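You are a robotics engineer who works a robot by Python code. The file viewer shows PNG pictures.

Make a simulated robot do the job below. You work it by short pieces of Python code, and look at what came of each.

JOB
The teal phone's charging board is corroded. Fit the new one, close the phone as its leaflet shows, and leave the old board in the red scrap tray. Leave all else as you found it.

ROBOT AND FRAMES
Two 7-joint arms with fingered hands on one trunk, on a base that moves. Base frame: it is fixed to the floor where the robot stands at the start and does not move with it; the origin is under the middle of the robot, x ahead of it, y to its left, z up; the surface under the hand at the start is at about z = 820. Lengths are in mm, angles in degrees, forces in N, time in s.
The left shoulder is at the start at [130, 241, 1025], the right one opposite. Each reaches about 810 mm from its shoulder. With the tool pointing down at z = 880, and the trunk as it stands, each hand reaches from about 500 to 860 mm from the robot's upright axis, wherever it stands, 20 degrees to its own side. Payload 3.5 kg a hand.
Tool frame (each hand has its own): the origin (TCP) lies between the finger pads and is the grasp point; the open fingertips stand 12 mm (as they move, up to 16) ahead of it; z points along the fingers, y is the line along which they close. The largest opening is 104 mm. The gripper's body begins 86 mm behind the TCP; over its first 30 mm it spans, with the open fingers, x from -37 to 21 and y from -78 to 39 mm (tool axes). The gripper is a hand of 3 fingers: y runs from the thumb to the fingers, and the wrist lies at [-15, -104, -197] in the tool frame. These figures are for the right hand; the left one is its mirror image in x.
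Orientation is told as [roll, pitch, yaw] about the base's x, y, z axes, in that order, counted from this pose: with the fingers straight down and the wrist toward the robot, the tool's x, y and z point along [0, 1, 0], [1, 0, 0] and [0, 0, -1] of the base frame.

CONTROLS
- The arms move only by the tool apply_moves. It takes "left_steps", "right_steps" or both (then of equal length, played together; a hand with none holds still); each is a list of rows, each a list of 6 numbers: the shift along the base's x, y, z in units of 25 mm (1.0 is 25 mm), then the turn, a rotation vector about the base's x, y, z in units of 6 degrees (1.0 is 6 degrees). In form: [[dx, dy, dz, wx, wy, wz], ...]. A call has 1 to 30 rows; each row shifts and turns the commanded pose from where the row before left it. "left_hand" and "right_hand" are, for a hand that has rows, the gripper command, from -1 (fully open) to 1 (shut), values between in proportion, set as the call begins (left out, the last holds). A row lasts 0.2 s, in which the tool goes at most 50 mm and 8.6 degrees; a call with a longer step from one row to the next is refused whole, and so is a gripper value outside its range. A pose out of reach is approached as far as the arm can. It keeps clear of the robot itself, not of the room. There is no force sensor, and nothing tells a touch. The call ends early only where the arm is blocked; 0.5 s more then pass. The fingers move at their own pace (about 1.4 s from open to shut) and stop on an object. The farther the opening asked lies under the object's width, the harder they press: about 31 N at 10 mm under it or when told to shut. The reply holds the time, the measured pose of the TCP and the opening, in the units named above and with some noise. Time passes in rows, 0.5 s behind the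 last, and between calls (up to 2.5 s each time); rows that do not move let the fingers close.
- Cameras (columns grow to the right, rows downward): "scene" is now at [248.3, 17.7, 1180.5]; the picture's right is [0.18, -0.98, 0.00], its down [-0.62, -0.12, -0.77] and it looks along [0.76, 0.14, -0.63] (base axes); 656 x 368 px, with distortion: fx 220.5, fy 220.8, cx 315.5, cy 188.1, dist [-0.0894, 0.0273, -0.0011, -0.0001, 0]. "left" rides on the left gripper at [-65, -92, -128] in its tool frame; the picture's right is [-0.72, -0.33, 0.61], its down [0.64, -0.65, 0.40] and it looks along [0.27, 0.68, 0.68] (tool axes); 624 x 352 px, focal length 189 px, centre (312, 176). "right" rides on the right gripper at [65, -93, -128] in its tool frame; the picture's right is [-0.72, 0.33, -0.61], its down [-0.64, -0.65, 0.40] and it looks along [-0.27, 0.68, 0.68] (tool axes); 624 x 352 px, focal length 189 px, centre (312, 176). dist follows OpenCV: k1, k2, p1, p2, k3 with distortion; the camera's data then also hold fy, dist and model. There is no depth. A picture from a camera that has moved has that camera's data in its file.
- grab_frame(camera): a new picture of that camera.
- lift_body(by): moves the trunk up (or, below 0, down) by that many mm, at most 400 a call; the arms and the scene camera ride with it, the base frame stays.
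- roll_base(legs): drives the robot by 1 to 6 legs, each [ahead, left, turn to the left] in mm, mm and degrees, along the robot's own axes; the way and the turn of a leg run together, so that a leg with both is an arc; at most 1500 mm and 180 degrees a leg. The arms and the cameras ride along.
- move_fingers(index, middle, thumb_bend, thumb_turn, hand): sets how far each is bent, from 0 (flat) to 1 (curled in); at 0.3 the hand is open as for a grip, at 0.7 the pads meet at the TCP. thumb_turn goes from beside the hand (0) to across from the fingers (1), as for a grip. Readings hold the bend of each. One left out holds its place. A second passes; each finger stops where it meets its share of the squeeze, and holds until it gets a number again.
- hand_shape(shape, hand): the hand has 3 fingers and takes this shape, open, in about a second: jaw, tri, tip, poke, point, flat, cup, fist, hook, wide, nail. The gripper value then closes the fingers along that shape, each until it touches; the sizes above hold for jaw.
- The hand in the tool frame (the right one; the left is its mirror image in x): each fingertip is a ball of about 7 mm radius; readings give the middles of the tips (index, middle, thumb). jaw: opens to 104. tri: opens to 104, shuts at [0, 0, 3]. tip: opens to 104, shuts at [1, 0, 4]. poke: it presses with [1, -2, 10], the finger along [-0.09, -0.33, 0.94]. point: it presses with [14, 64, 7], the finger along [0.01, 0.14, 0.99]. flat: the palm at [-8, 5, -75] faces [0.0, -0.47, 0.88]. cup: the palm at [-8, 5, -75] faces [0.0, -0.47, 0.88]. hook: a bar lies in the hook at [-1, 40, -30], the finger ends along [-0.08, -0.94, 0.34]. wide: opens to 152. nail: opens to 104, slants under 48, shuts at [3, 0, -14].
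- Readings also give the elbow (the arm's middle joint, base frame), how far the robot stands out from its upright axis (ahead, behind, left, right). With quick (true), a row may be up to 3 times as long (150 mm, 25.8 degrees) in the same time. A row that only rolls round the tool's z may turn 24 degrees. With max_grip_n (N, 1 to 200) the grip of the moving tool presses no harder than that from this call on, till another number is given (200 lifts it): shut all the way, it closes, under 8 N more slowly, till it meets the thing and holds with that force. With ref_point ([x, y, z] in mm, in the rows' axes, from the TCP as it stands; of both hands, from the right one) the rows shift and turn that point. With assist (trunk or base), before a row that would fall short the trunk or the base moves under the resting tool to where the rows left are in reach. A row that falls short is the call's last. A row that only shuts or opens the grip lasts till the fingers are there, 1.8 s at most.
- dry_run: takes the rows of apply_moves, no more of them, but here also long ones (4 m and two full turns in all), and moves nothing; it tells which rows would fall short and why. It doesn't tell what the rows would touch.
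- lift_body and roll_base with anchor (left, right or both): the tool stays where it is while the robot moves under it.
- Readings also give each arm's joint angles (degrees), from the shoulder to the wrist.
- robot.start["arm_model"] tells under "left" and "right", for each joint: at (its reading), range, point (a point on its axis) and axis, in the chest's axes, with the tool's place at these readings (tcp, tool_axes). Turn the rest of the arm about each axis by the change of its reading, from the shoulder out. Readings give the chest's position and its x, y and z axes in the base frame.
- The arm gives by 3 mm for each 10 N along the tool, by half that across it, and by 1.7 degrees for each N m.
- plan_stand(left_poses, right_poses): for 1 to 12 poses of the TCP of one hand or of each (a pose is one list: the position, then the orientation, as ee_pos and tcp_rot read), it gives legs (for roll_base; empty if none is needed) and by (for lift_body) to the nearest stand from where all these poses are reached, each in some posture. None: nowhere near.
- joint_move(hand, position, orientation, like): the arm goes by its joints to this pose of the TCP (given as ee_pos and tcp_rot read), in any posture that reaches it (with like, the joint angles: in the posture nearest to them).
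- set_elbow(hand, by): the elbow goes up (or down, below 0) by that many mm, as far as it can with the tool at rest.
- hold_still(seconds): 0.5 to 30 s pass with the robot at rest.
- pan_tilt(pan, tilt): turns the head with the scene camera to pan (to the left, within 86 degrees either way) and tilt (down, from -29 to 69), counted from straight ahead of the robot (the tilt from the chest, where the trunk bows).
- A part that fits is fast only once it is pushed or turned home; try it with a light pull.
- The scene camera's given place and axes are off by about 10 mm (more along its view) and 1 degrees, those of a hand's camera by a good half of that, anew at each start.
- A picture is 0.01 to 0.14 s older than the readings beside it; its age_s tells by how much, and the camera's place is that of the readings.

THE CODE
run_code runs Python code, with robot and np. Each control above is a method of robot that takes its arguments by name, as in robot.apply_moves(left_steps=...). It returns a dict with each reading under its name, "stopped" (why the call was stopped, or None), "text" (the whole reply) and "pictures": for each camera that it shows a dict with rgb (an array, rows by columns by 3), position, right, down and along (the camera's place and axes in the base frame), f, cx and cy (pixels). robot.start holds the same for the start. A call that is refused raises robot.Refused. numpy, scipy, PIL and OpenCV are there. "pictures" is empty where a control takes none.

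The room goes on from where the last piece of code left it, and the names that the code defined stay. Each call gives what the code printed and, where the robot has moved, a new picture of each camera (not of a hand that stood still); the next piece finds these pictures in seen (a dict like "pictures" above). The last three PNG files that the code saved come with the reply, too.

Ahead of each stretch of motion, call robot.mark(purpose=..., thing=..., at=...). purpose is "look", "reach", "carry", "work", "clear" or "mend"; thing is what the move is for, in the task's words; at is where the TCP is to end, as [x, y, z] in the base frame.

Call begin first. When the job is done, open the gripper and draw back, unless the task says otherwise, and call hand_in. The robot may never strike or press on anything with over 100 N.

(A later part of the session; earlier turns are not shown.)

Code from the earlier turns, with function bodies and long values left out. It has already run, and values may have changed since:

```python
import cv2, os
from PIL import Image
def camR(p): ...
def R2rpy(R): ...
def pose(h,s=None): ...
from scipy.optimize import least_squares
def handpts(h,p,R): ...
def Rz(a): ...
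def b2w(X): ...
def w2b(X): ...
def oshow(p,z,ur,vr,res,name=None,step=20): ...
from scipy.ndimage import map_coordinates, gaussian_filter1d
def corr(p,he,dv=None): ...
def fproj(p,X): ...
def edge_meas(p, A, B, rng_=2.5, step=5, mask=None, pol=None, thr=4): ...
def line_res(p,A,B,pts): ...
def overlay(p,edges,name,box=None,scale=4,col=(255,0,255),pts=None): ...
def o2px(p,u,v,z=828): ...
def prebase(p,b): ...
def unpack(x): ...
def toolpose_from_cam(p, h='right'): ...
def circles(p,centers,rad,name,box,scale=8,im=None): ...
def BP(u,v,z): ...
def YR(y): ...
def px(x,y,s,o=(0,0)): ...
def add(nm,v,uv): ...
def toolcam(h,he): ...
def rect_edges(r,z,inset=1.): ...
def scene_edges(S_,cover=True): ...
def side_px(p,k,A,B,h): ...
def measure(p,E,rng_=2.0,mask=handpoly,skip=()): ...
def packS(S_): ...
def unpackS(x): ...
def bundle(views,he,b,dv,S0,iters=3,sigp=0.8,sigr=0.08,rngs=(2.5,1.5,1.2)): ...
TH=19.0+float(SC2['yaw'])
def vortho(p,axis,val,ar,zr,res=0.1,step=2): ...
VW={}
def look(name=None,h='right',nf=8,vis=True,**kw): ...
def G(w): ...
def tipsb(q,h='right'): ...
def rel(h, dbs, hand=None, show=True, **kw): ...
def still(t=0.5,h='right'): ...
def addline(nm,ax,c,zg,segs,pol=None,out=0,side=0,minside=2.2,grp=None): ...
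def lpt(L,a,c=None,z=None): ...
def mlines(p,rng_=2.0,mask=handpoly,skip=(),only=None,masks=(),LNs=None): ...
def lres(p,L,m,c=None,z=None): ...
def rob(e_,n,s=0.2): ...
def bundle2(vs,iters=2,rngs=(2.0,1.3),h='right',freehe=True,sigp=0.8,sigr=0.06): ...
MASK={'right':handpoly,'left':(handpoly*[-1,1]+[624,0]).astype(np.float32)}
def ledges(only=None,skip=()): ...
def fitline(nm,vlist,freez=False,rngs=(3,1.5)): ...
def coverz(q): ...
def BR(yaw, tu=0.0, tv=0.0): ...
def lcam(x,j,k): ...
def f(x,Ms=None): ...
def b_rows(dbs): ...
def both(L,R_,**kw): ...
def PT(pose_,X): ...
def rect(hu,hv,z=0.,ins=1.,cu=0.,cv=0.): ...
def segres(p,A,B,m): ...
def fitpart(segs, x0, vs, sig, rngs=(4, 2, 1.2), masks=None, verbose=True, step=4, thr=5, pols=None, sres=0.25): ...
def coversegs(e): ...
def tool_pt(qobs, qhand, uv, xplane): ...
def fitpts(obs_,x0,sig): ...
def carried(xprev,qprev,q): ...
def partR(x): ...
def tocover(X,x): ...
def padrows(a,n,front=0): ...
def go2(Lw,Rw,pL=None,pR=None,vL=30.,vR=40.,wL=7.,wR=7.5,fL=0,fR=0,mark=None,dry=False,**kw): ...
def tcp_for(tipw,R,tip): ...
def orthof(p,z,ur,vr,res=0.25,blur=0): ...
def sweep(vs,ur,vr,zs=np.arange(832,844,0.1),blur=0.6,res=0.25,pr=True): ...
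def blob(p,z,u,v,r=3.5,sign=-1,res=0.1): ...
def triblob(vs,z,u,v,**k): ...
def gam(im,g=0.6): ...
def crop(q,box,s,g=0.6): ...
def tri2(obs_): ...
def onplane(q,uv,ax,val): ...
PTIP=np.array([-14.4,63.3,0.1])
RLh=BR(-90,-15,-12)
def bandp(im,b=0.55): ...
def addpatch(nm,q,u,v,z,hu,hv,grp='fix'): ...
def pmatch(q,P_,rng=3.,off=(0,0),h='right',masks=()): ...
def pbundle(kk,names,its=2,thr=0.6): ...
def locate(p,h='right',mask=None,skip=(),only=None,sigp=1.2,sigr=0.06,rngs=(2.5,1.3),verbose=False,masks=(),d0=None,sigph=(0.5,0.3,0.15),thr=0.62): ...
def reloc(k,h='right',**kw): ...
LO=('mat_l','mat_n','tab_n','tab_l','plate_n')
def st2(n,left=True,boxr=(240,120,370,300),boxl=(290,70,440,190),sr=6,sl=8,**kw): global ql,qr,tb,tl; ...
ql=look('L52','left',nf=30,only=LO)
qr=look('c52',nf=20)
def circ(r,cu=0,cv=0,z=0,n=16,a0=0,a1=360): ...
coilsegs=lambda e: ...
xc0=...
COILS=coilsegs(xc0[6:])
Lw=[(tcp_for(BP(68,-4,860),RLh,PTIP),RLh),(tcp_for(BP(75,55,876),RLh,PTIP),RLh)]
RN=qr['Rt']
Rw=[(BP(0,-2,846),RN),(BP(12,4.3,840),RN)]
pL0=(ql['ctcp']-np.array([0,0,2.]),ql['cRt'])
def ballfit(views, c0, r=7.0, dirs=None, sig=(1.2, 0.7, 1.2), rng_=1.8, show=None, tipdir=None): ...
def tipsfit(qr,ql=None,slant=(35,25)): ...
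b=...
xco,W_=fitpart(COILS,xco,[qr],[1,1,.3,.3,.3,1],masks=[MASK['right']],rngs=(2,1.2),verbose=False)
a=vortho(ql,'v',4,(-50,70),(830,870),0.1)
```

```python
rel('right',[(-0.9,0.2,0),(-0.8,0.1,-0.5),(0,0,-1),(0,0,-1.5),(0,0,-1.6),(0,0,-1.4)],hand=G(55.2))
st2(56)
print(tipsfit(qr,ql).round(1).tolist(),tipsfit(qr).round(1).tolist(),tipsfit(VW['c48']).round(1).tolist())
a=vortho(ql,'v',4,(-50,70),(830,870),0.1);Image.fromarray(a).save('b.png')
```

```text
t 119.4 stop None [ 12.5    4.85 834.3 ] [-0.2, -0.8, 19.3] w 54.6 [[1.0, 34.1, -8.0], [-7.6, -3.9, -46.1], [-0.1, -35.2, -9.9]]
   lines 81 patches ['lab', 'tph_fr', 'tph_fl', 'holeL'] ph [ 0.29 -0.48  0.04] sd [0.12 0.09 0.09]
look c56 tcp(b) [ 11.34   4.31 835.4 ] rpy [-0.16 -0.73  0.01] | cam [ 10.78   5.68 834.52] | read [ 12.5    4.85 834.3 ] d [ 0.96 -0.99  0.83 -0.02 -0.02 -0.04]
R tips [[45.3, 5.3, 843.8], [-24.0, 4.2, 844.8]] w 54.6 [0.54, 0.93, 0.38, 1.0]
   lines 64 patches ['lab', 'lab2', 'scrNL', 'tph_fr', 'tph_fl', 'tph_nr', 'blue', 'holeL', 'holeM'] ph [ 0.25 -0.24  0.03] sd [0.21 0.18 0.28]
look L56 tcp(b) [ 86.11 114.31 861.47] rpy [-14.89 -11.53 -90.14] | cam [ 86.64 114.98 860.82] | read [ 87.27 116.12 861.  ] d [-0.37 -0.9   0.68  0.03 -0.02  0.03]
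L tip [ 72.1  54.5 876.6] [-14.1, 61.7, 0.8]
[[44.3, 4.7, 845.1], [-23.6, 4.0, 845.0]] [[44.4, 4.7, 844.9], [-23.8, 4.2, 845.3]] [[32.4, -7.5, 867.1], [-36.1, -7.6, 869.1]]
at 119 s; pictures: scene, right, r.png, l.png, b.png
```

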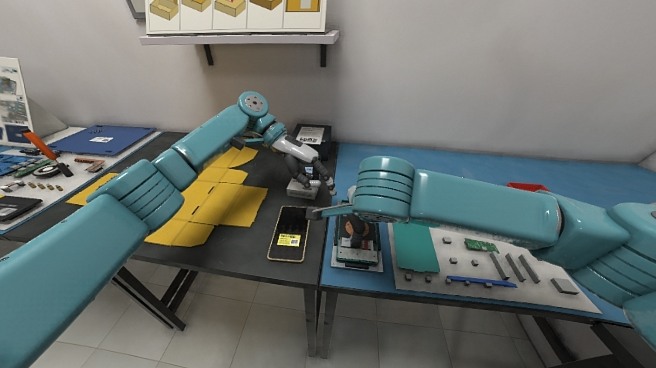

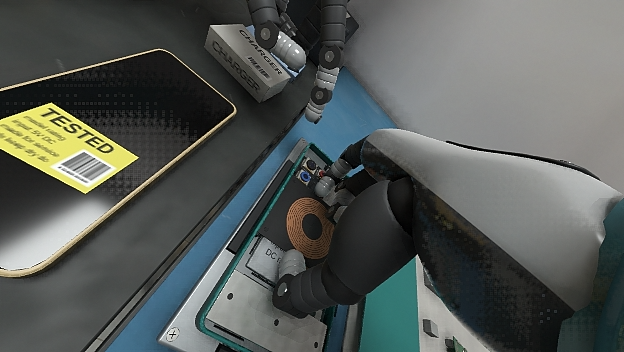

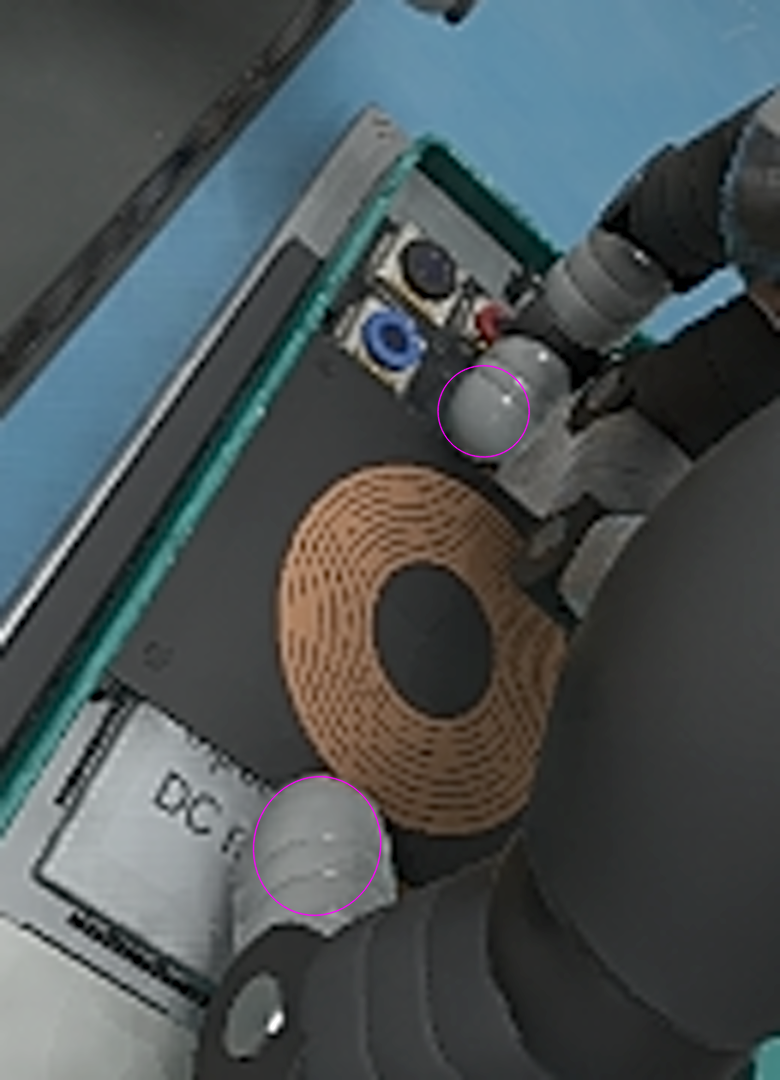

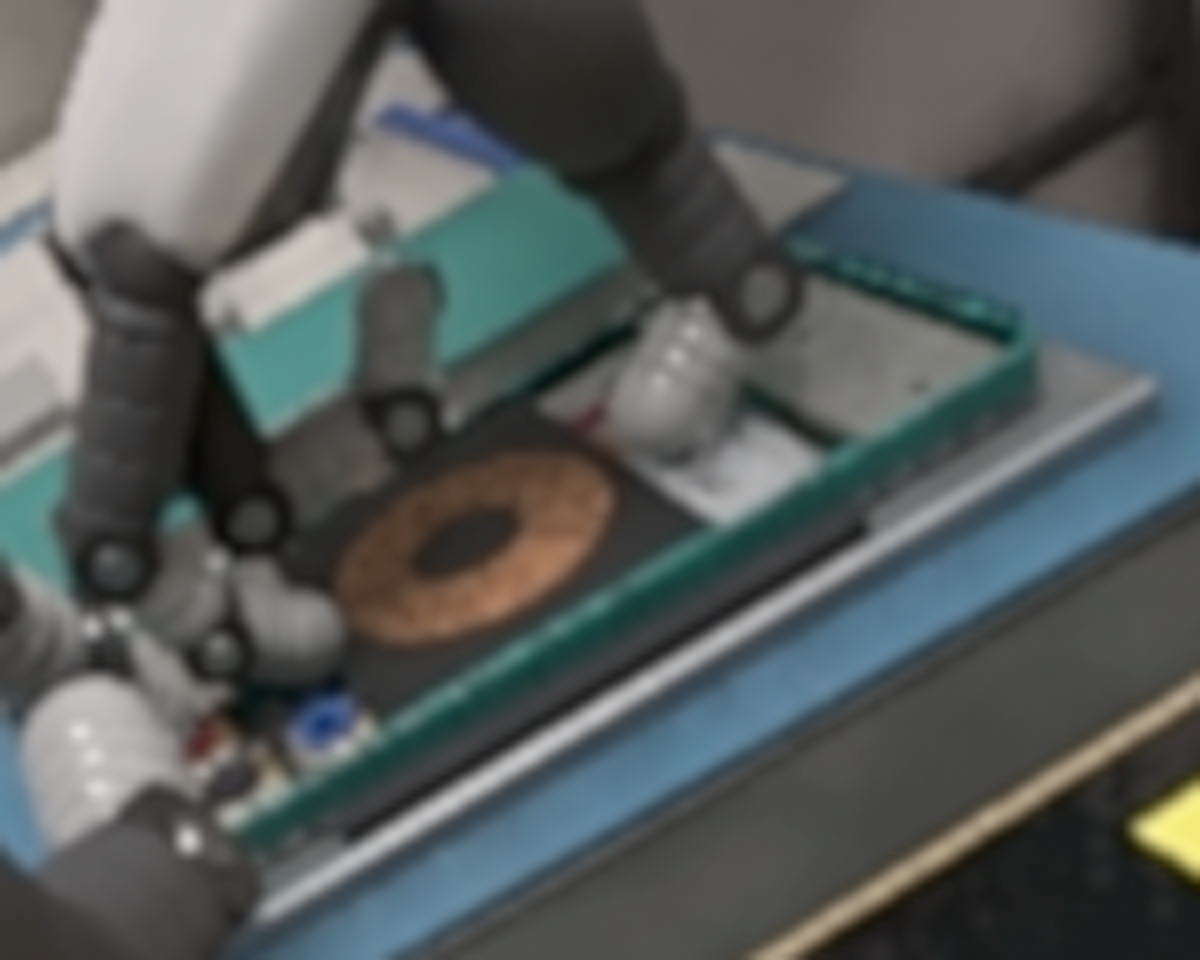

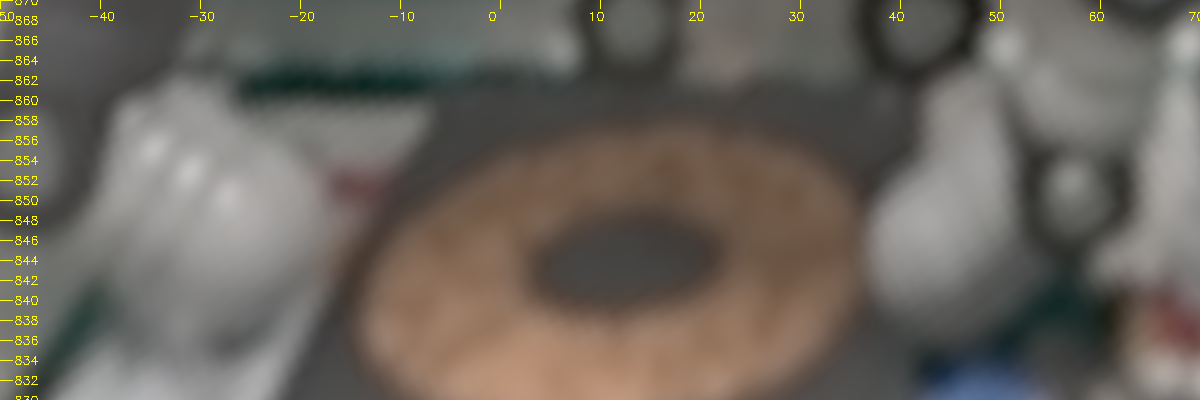

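```python
rel('right',[(0,0,-0.8),(0,0,-0.5),(0,0,0),(0,0,0)],hand=1,max_grip_n=9)
st2(57)
print(tipsfit(qr,ql).round(1).tolist(),tipsfit(qr).round(1).tolist())
xco,W_=fitpart(COILS,xco,[qr,ql],[2,1,1,1,1,1],masks=[MASK['right'],MASK['left']],rngs=(3,2,1.2),verbose=False);print(xco)
a=vortho(ql,'v',4,(-50,70),(830,870),0.1);Image.fromarray(a).save('b.png')
```

```text
t 121.3 stop None [ 10.82   4.59 832.3 ] [-0.2, -0.9, 19.4] w 35.2 [[2.2, 23.1, -15.2], [-8.0, -2.8, -56.6], [1.8, -25.6, -14.7]]
   lines 80 patches ['lab', 'tph_fr', 'tph_fl', 'holeL'] ph [ 0.29 -0.3   0.03] sd [0.12 0.11 0.1 ]
look c57 tcp(b) [ 10.19   4.98 833.6 ] rpy [-0.13 -0.95  0.03] | cam [ 10.01   6.05 832.85] | read [ 10.82   4.59 832.3 ] d [ 0.56 -0.63  0.7  -0.09  0.   -0.07]
R tips [[33.0, 7.2, 849.2], [-15.7, 6.8, 847.9]] w 35.2 [0.7, 0.99, 0.46, 1.0]
   lines 63 patches ['lab', 'lab2', 'scrNL', 'tph_fr', 'tph_fl', 'tph_nr', 'holeL'] ph [ 0.31 -0.22  0.06] sd [0.21 0.18 0.29]
look L57 tcp(b) [ 86.02 114.34 861.62] rpy [-14.87 -11.53 -90.13] | cam [ 86.56 115.01 861.03] | read [ 87.27 116.12 861.2 ] d [-0.43 -0.91  0.61  0.03 -0.03  0.04]
L tip [ 72.   54.5 876.7] [-14.1, 61.7, 0.8]
[[32.0, 6.6, 849.9], [-15.5, 6.8, 848.1]] [[32.0, 6.7, 850.0], [-15.4, 6.9, 847.9]]
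[ 11.91  -3.6  839.28  -0.83  -0.83   0.73]
at 122 s; pictures: scene, right, r.png, l.png, b.png
```

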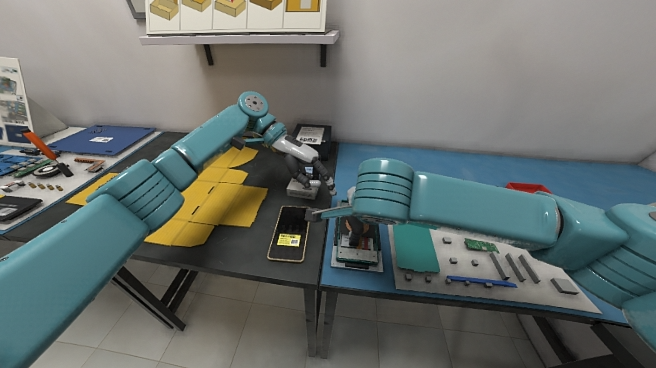

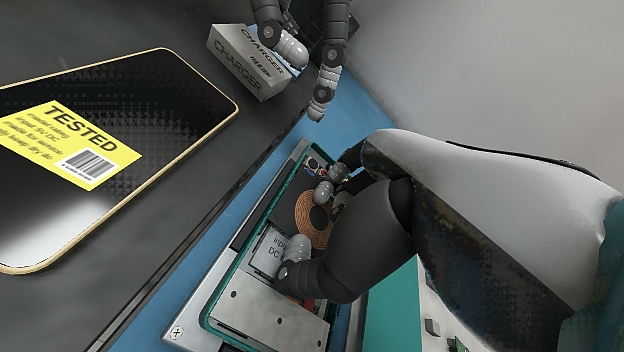

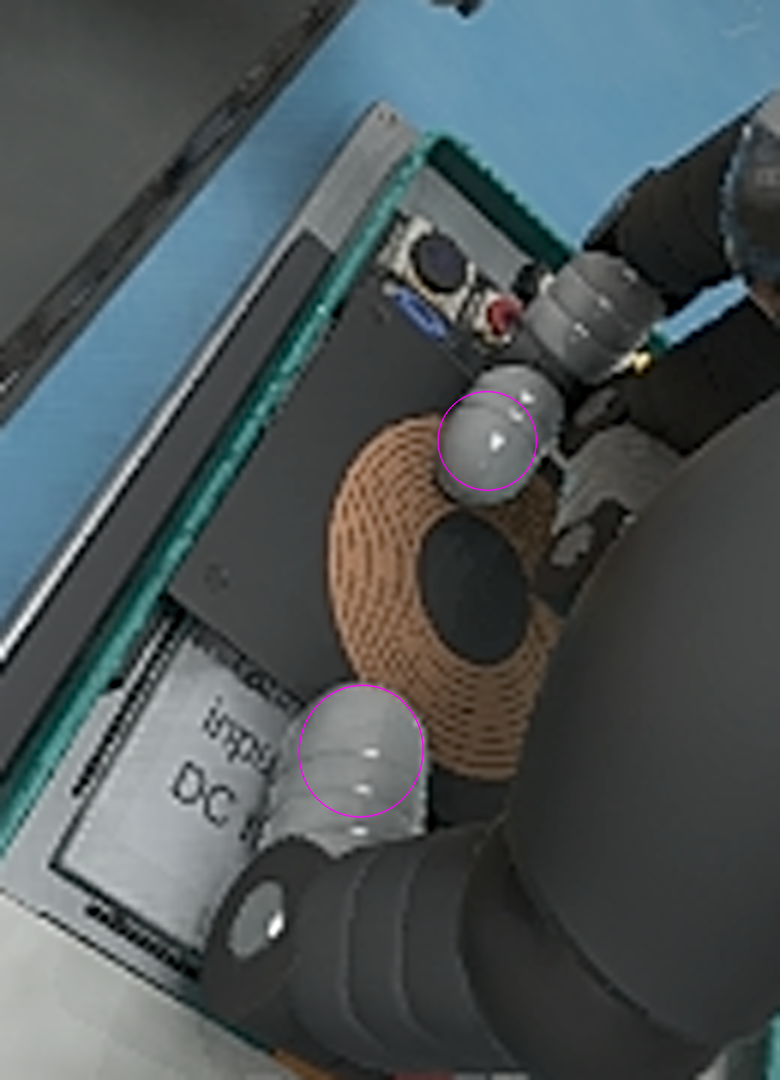

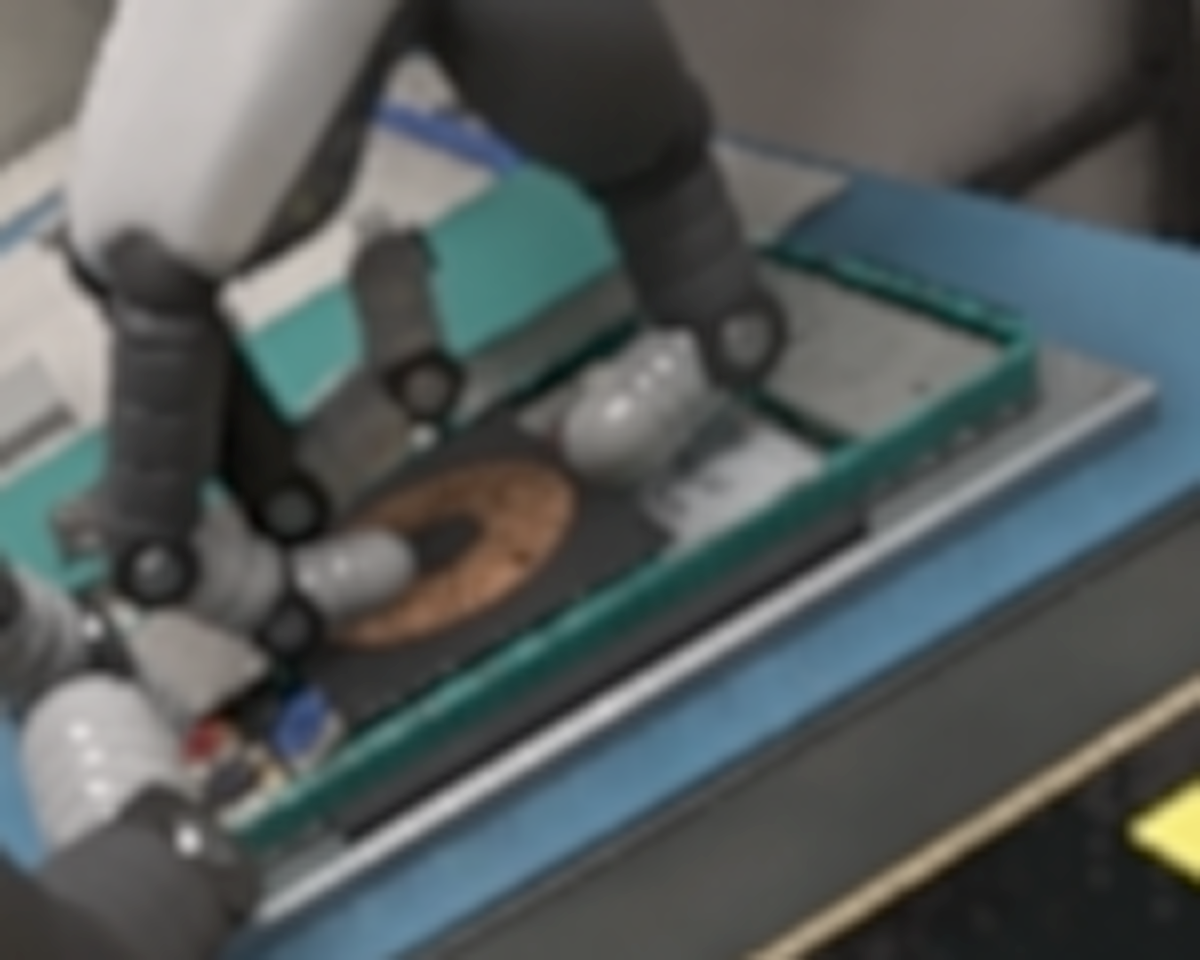

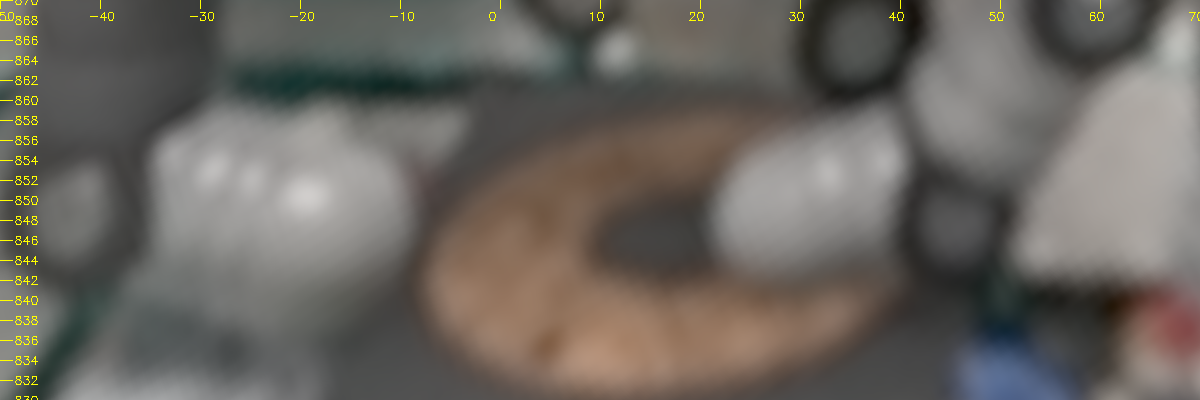

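```python
qr=look('c57',nf=16);ql=look('L57','left',nf=30,only=LO)
Image.fromarray(crop(qr,(240,130,380,290),8,0.6)).save('r.png');Image.fromarray(crop(ql,(290,90,410,190),11,0.6)).save('l.png')
best=[]
for init in ([18,-4,840,0,0,0],[18,-4,841,3,0,0],[19,-4,839,2,2,0]):
    xco,W_=fitpart(COILS,init,[qr,ql],[2,1,2,3,3,1],masks=[MASK['right'],MASK['left']],rngs=(4,2,1.2),verbose=False);print(xco)
a=overlay(qr,W_,None,(240,130,380,290),5);b=overlay(ql,W_,None,(290,90,410,190),8)
Image.fromarray(gam(np.hstack([a,b]))).save('a.png')
```

```text
lines 80 patches ['lab', 'tph_fr', 'tph_fl', 'holeL'] ph [ 0.29 -0.29  0.03] sd [0.12 0.11 0.1 ]
look c57 tcp(b) [ 10.17   4.98 833.62] rpy [-0.12 -0.95  0.03] | cam [  9.99   6.06 832.87] | read [ 10.82   4.59 832.3 ] d [ 0.57 -0.64  0.71 -0.09  0.   -0.07]
   lines 63 patches ['lab', 'lab2', 'scrNL', 'tph_fr', 'tph_fl', 'tph_nr', 'holeL'] ph [ 0.31 -0.22  0.06] sd [0.21 0.18 0.29]
look L57 tcp(b) [ 86.02 114.35 861.62] rpy [-14.87 -11.53 -90.13] | cam [ 86.56 115.01 861.03] | read [ 87.27 116.12 861.2 ] d [-0.43 -0.91  0.61  0.03 -0.03  0.04]
[ 17.42  -3.57 841.19   1.24  -0.59   0.67]
[ 17.39  -3.5  841.36   1.33  -0.88  -1.31]
[ 17.39  -3.52 841.34   1.31  -0.82  -1.32]
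at 122 s; pictures: r.png, l.png, a.png
```

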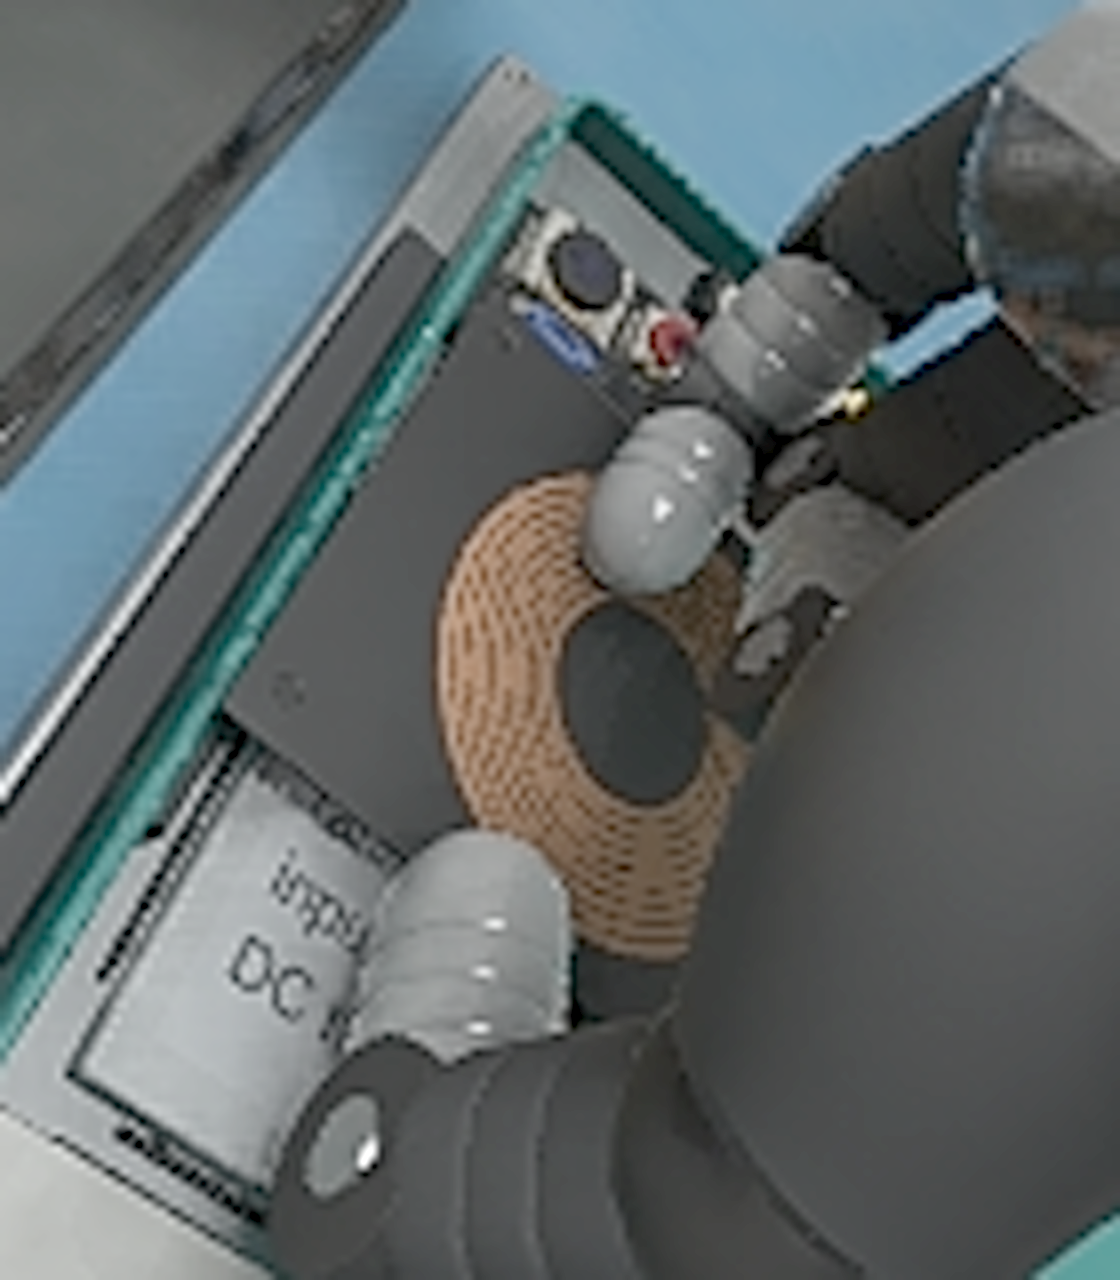

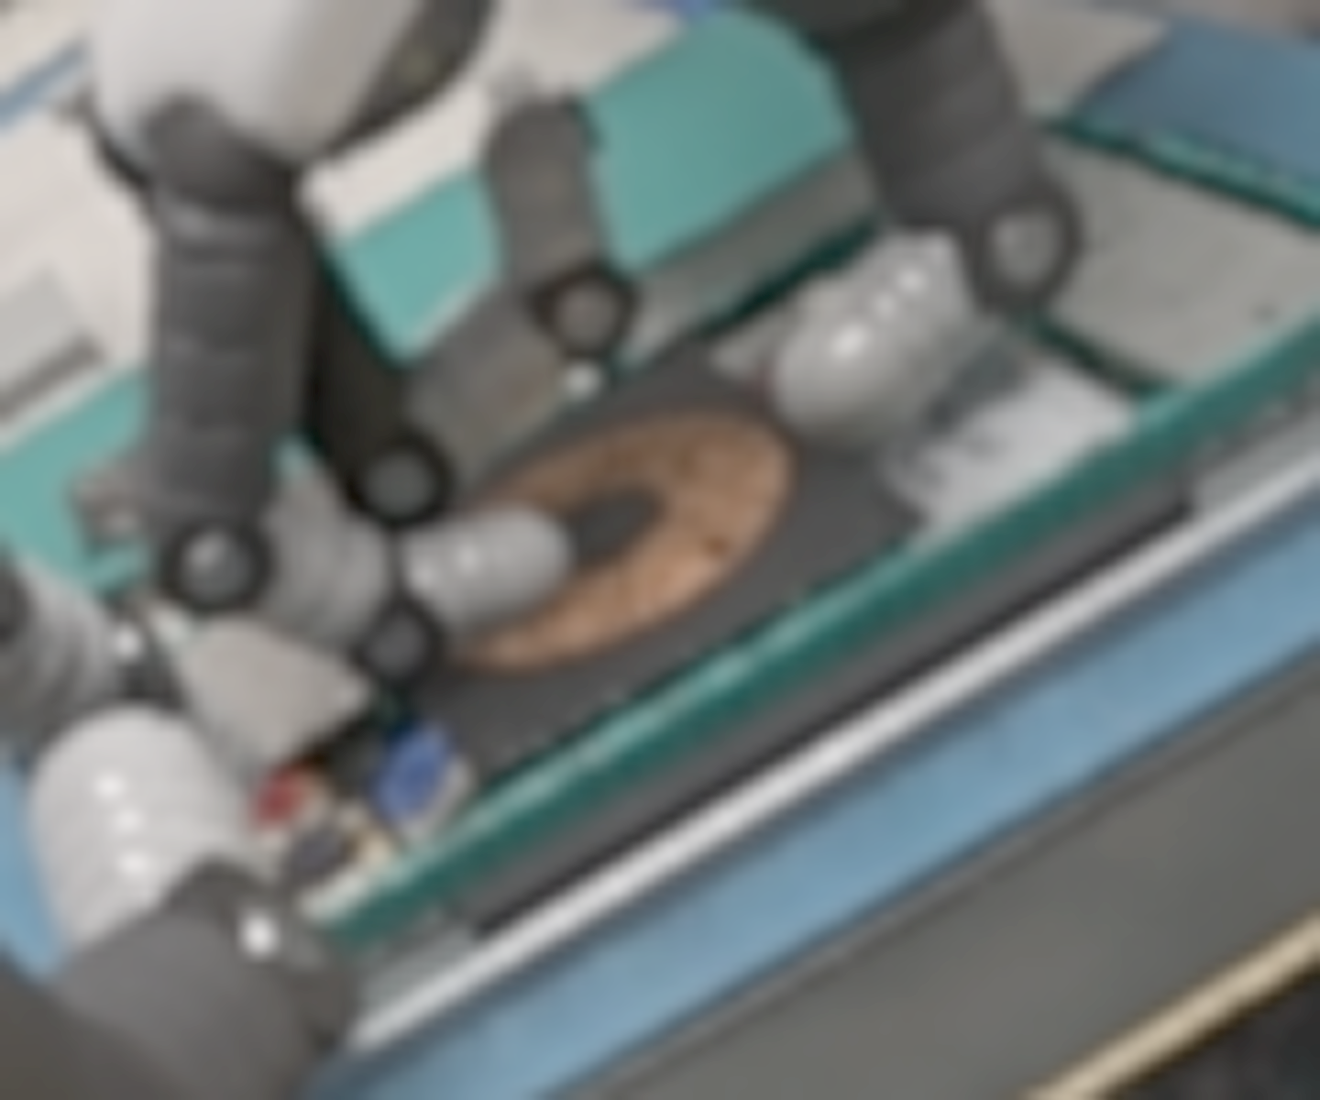

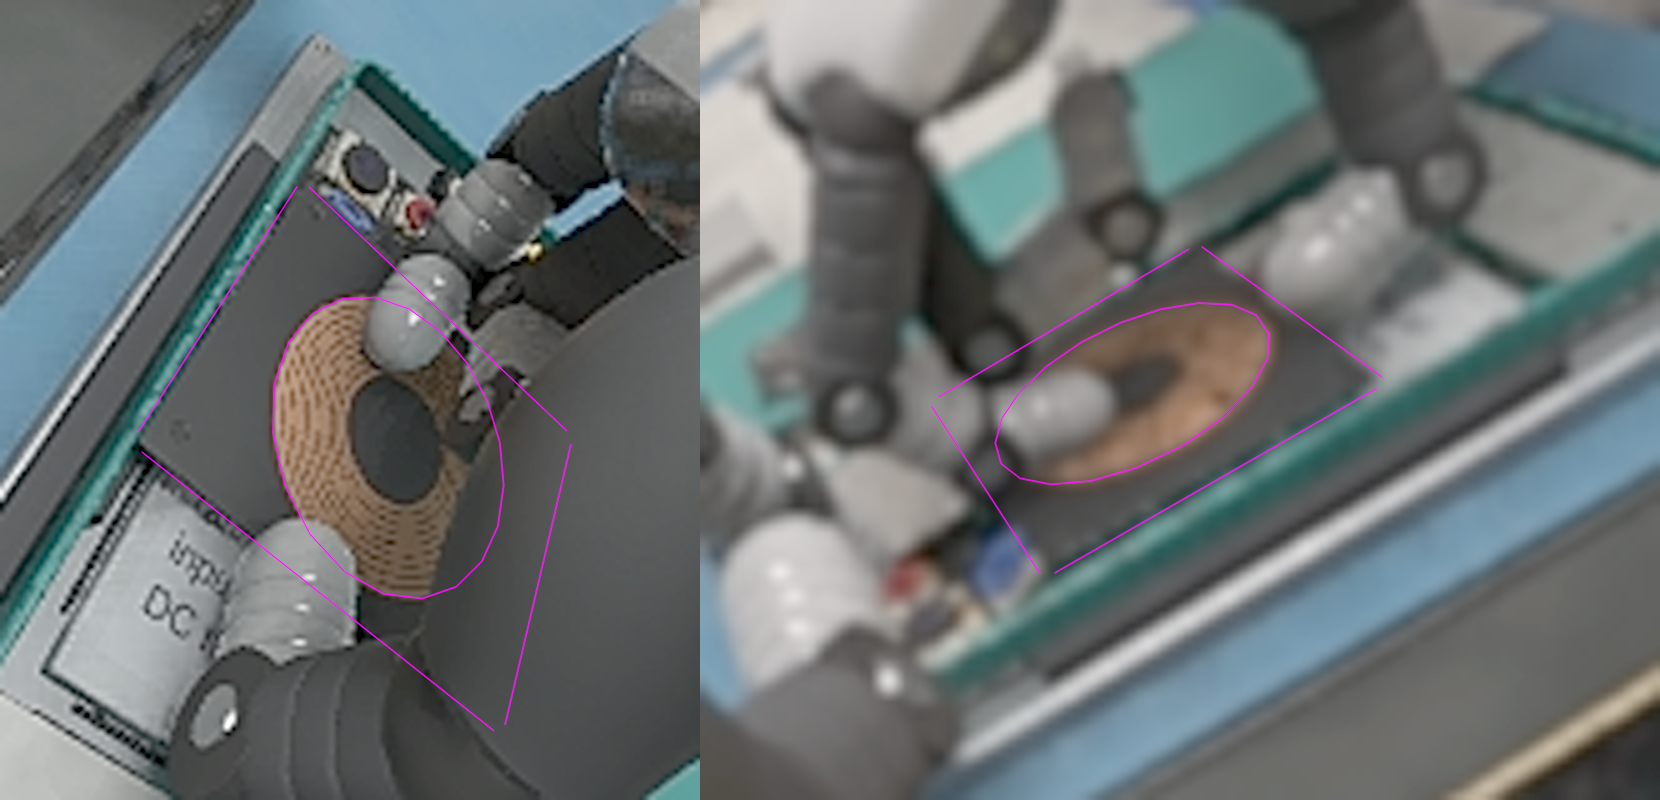

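```python
robot.mark(purpose='mend',thing='wireless coil',at=[float(a) for a in BP(-5,-75,880)])
rel('right',[(-2,0,0.3),(-3,0,0.7),(-2,0,2),(0,0,7)],hand=G(44))
p_=pose('right')
Rw=[(BP(0,-10,870),YR(0)),(BP(-5,-75,880),YR(0))]
Lw=[(tcp_for(BP(5,12,866),RLh,PTIP),RLh)]
go2(Lw,Rw,(ql['tcp'],ql['Rt']),(qr['tcp']+Rz(TH)@np.array([-7,0,10.]),qr['Rt']),vL=22,vR=30,fL=2,mark=('mend','wireless coil','left'))
PSKIP=['ring','blue','pcb']
st2(58,boxr=(130,90,330,270),sr=6,boxl=(280,80,440,200))
oshow(qr,838.5,(-85,105),(-55,45),0.15,'a.png',10);
```

```text
t 122.9 stop None [  4.68   4.61 842.8 ] [-0.2, -0.9, 19.3] w 44.2 [[1.2, 28.8, -14.8], [-8.1, -3.0, -47.9], [1.2, -29.3, -14.8]]
t 124.8 stopped None
  left [646.3, 247.0, 847.7] [-15.2, -11.9, -70.8] w 96.2 point q [89.2, 26.5, -60.9, 73.1, 112.7, -79.6, -43.0]
  right [668.5, 99.1, 877.9] [0.3, -0.1, 19.3] w 44.2 nail q [106.2, 33.8, -78.7, 120.0, 57.3, -94.0, 79.6]
   lines 160 patches ['scrNL', 'scrNR', 'tph_fl', 'red', 'dark', 'holeL', 'holeM'] ph [ 0.48 -0.08  0.01] sd [0.15 0.09 0.11]
look c58 tcp(b) [ -5.62 -73.69 878.4 ] rpy [0.28 0.03 0.02] | cam [ -5.43 -71.65 877.89] | read [ -5.91 -73.04 877.9 ] d [ 0.57 -1.91  0.56  0.01  0.02 -0.06]
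R tips [[23.2, -72.5, 893.2], [-34.9, -72.6, 893.2]] w 44.2 [0.62, 0.93, 0.4, 1.0]
   lines 79 patches ['lab', 'lab2', 'scrNL', 'tph_nr', 'holeL', 'holeM'] ph [ 0.68 -0.28  0.07] sd [0.19 0.15 0.36]
look L58 tcp(b) [ 21.87  73.96 848.5 ] rpy [-15.25 -11.82 -90.01] | cam [ 22.42  75.17 846.89] | read [ 21.89  73.91 847.7 ] d [-0.32 -1.43  1.59  0.01 -0.02  0.09]
L tip [  8.1  14.2 864. ] [-14.1, 61.7, 0.8]
at 125 s; pictures: scene, right, left, r.png, l.png, a.png
```

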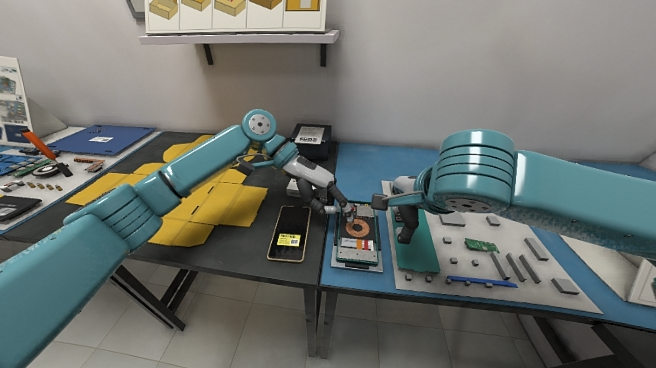

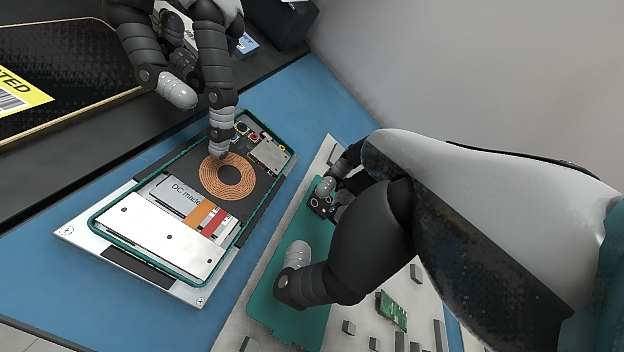

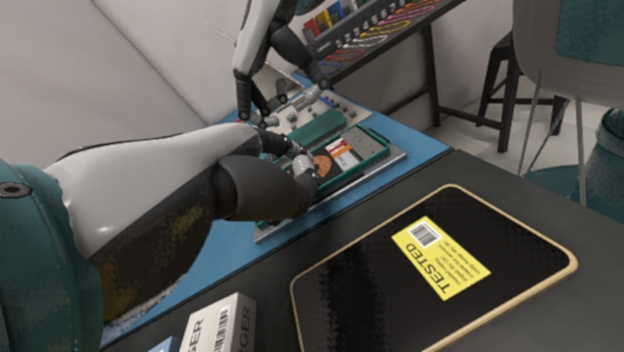

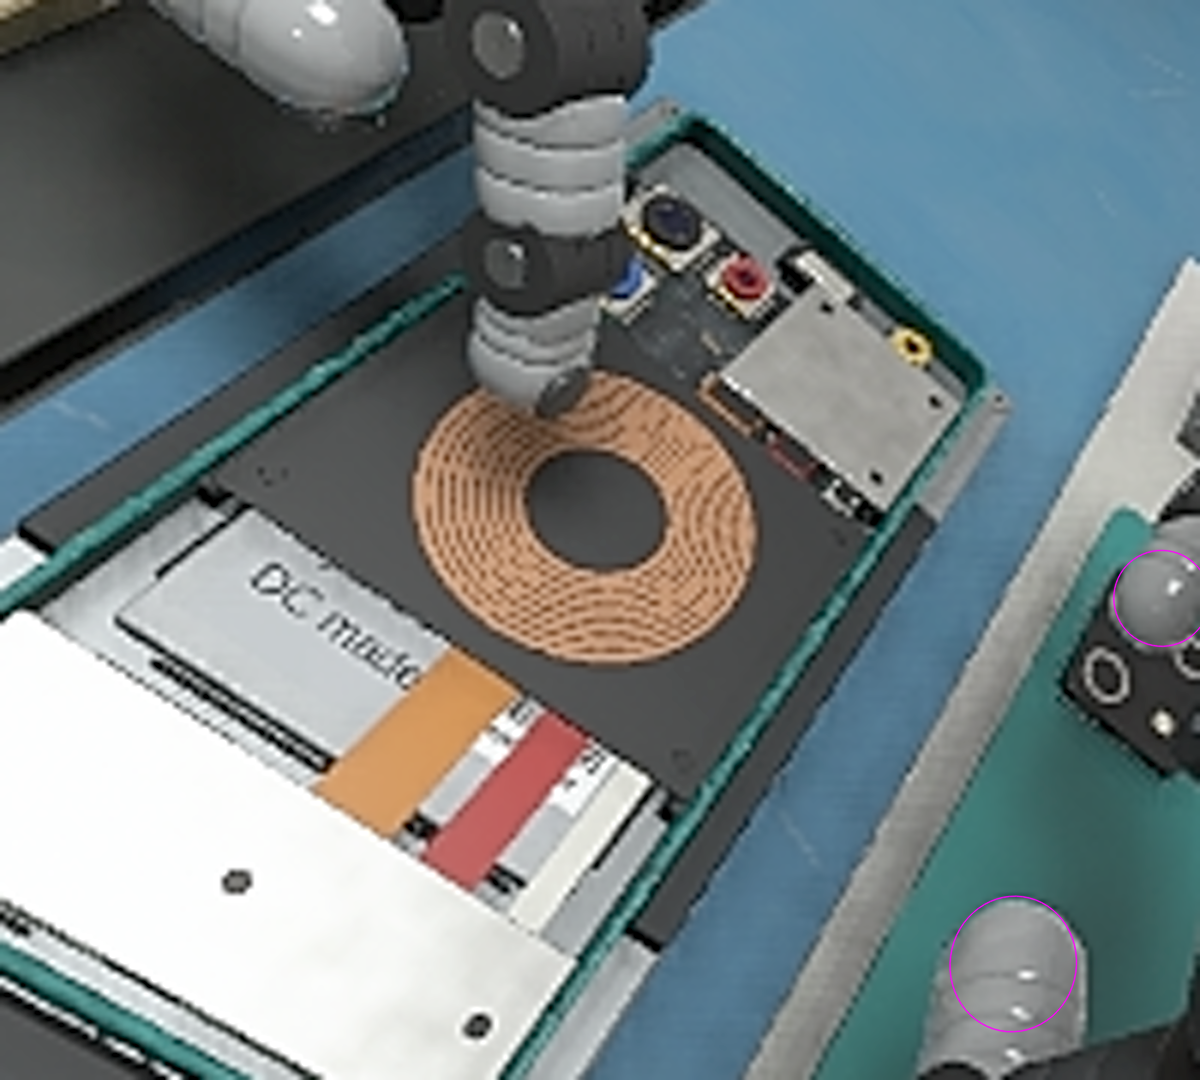

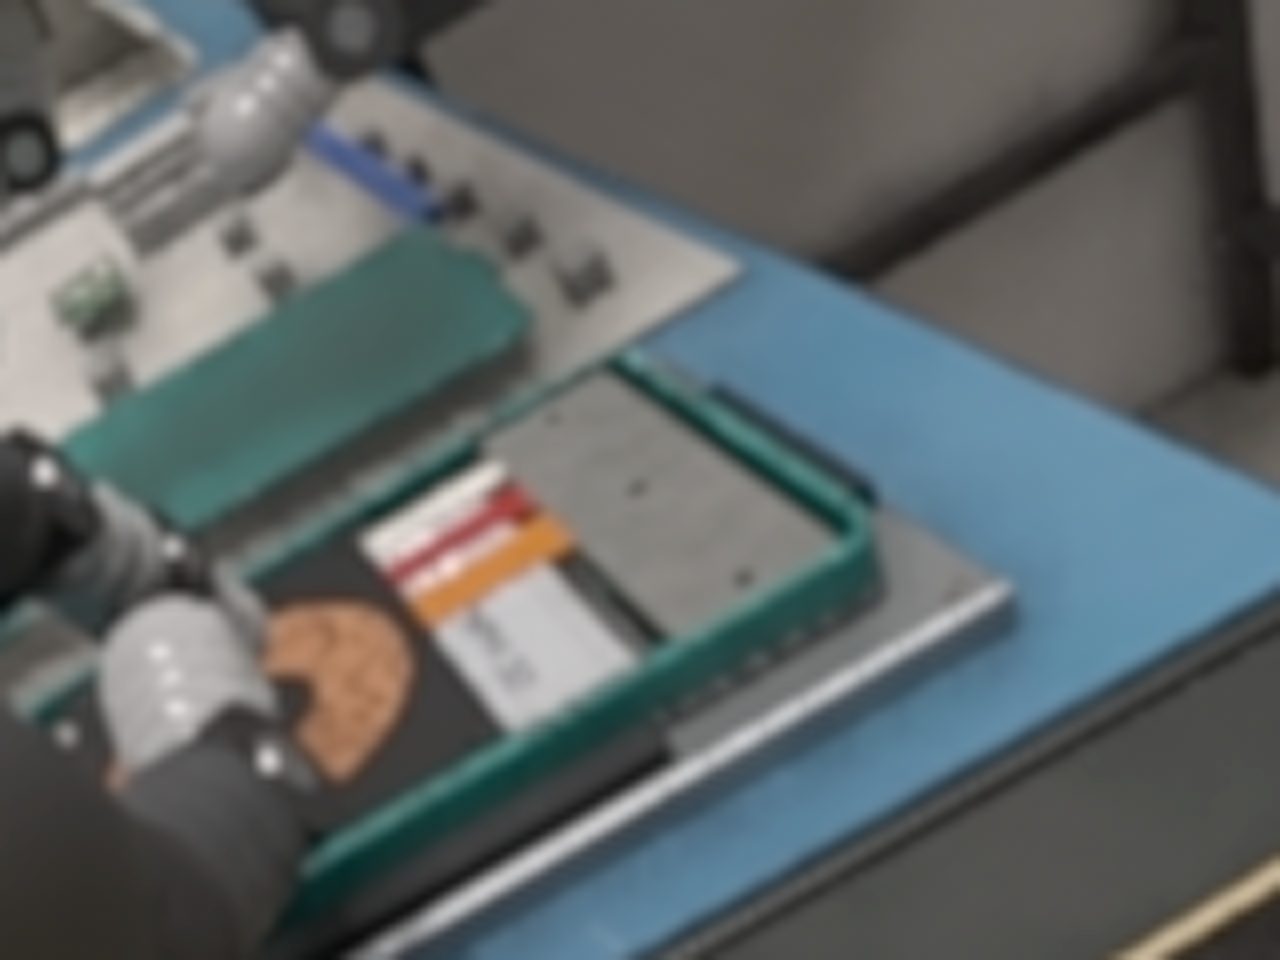

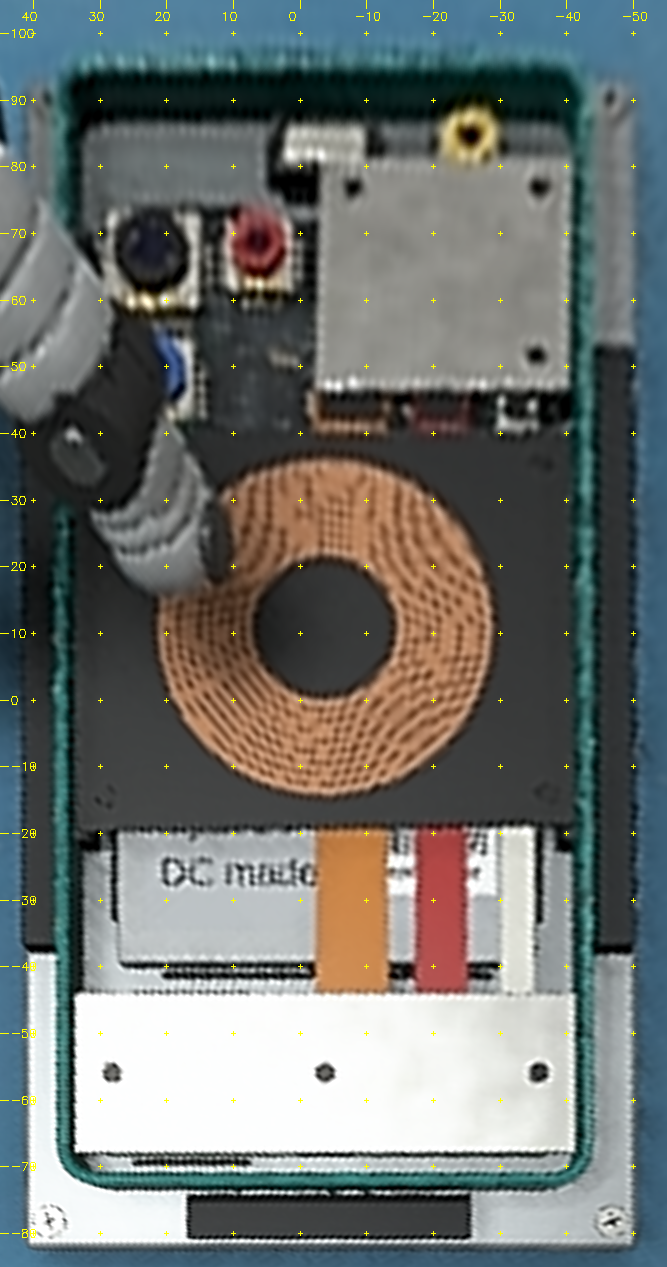

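```python
qr=look('c58',nf=30)
box=(195,125,245,170)
tl=tipsb(ql,'left')
im=crop(qr,box,22,0.7)
circles(qr,b2w(tl[:1]),7,'a.png',box,22,im)
print(w2b(qr['position']),tl[0])
box=(150,65,205,120)
Image.fromarray(crop(qr,box,18,0.7)).save('b.png')
```

```text
lines 160 patches ['scrNL', 'scrNR', 'tph_fl', 'red', 'dark', 'holeL', 'holeM'] ph [ 0.48 -0.08  0.01] sd [0.15 0.09 0.11]
look c58 tcp(b) [ -5.62 -73.69 878.4 ] rpy [0.28 0.03 0.02] | cam [ -5.43 -71.65 877.89] | read [ -5.91 -73.04 877.9 ] d [ 0.57 -1.91  0.56  0.01  0.02 -0.06]
[ -86.59  -15.3  1004.43] [  8.05  14.17 864.01]
at 125 s; pictures: a.png, b.png
```

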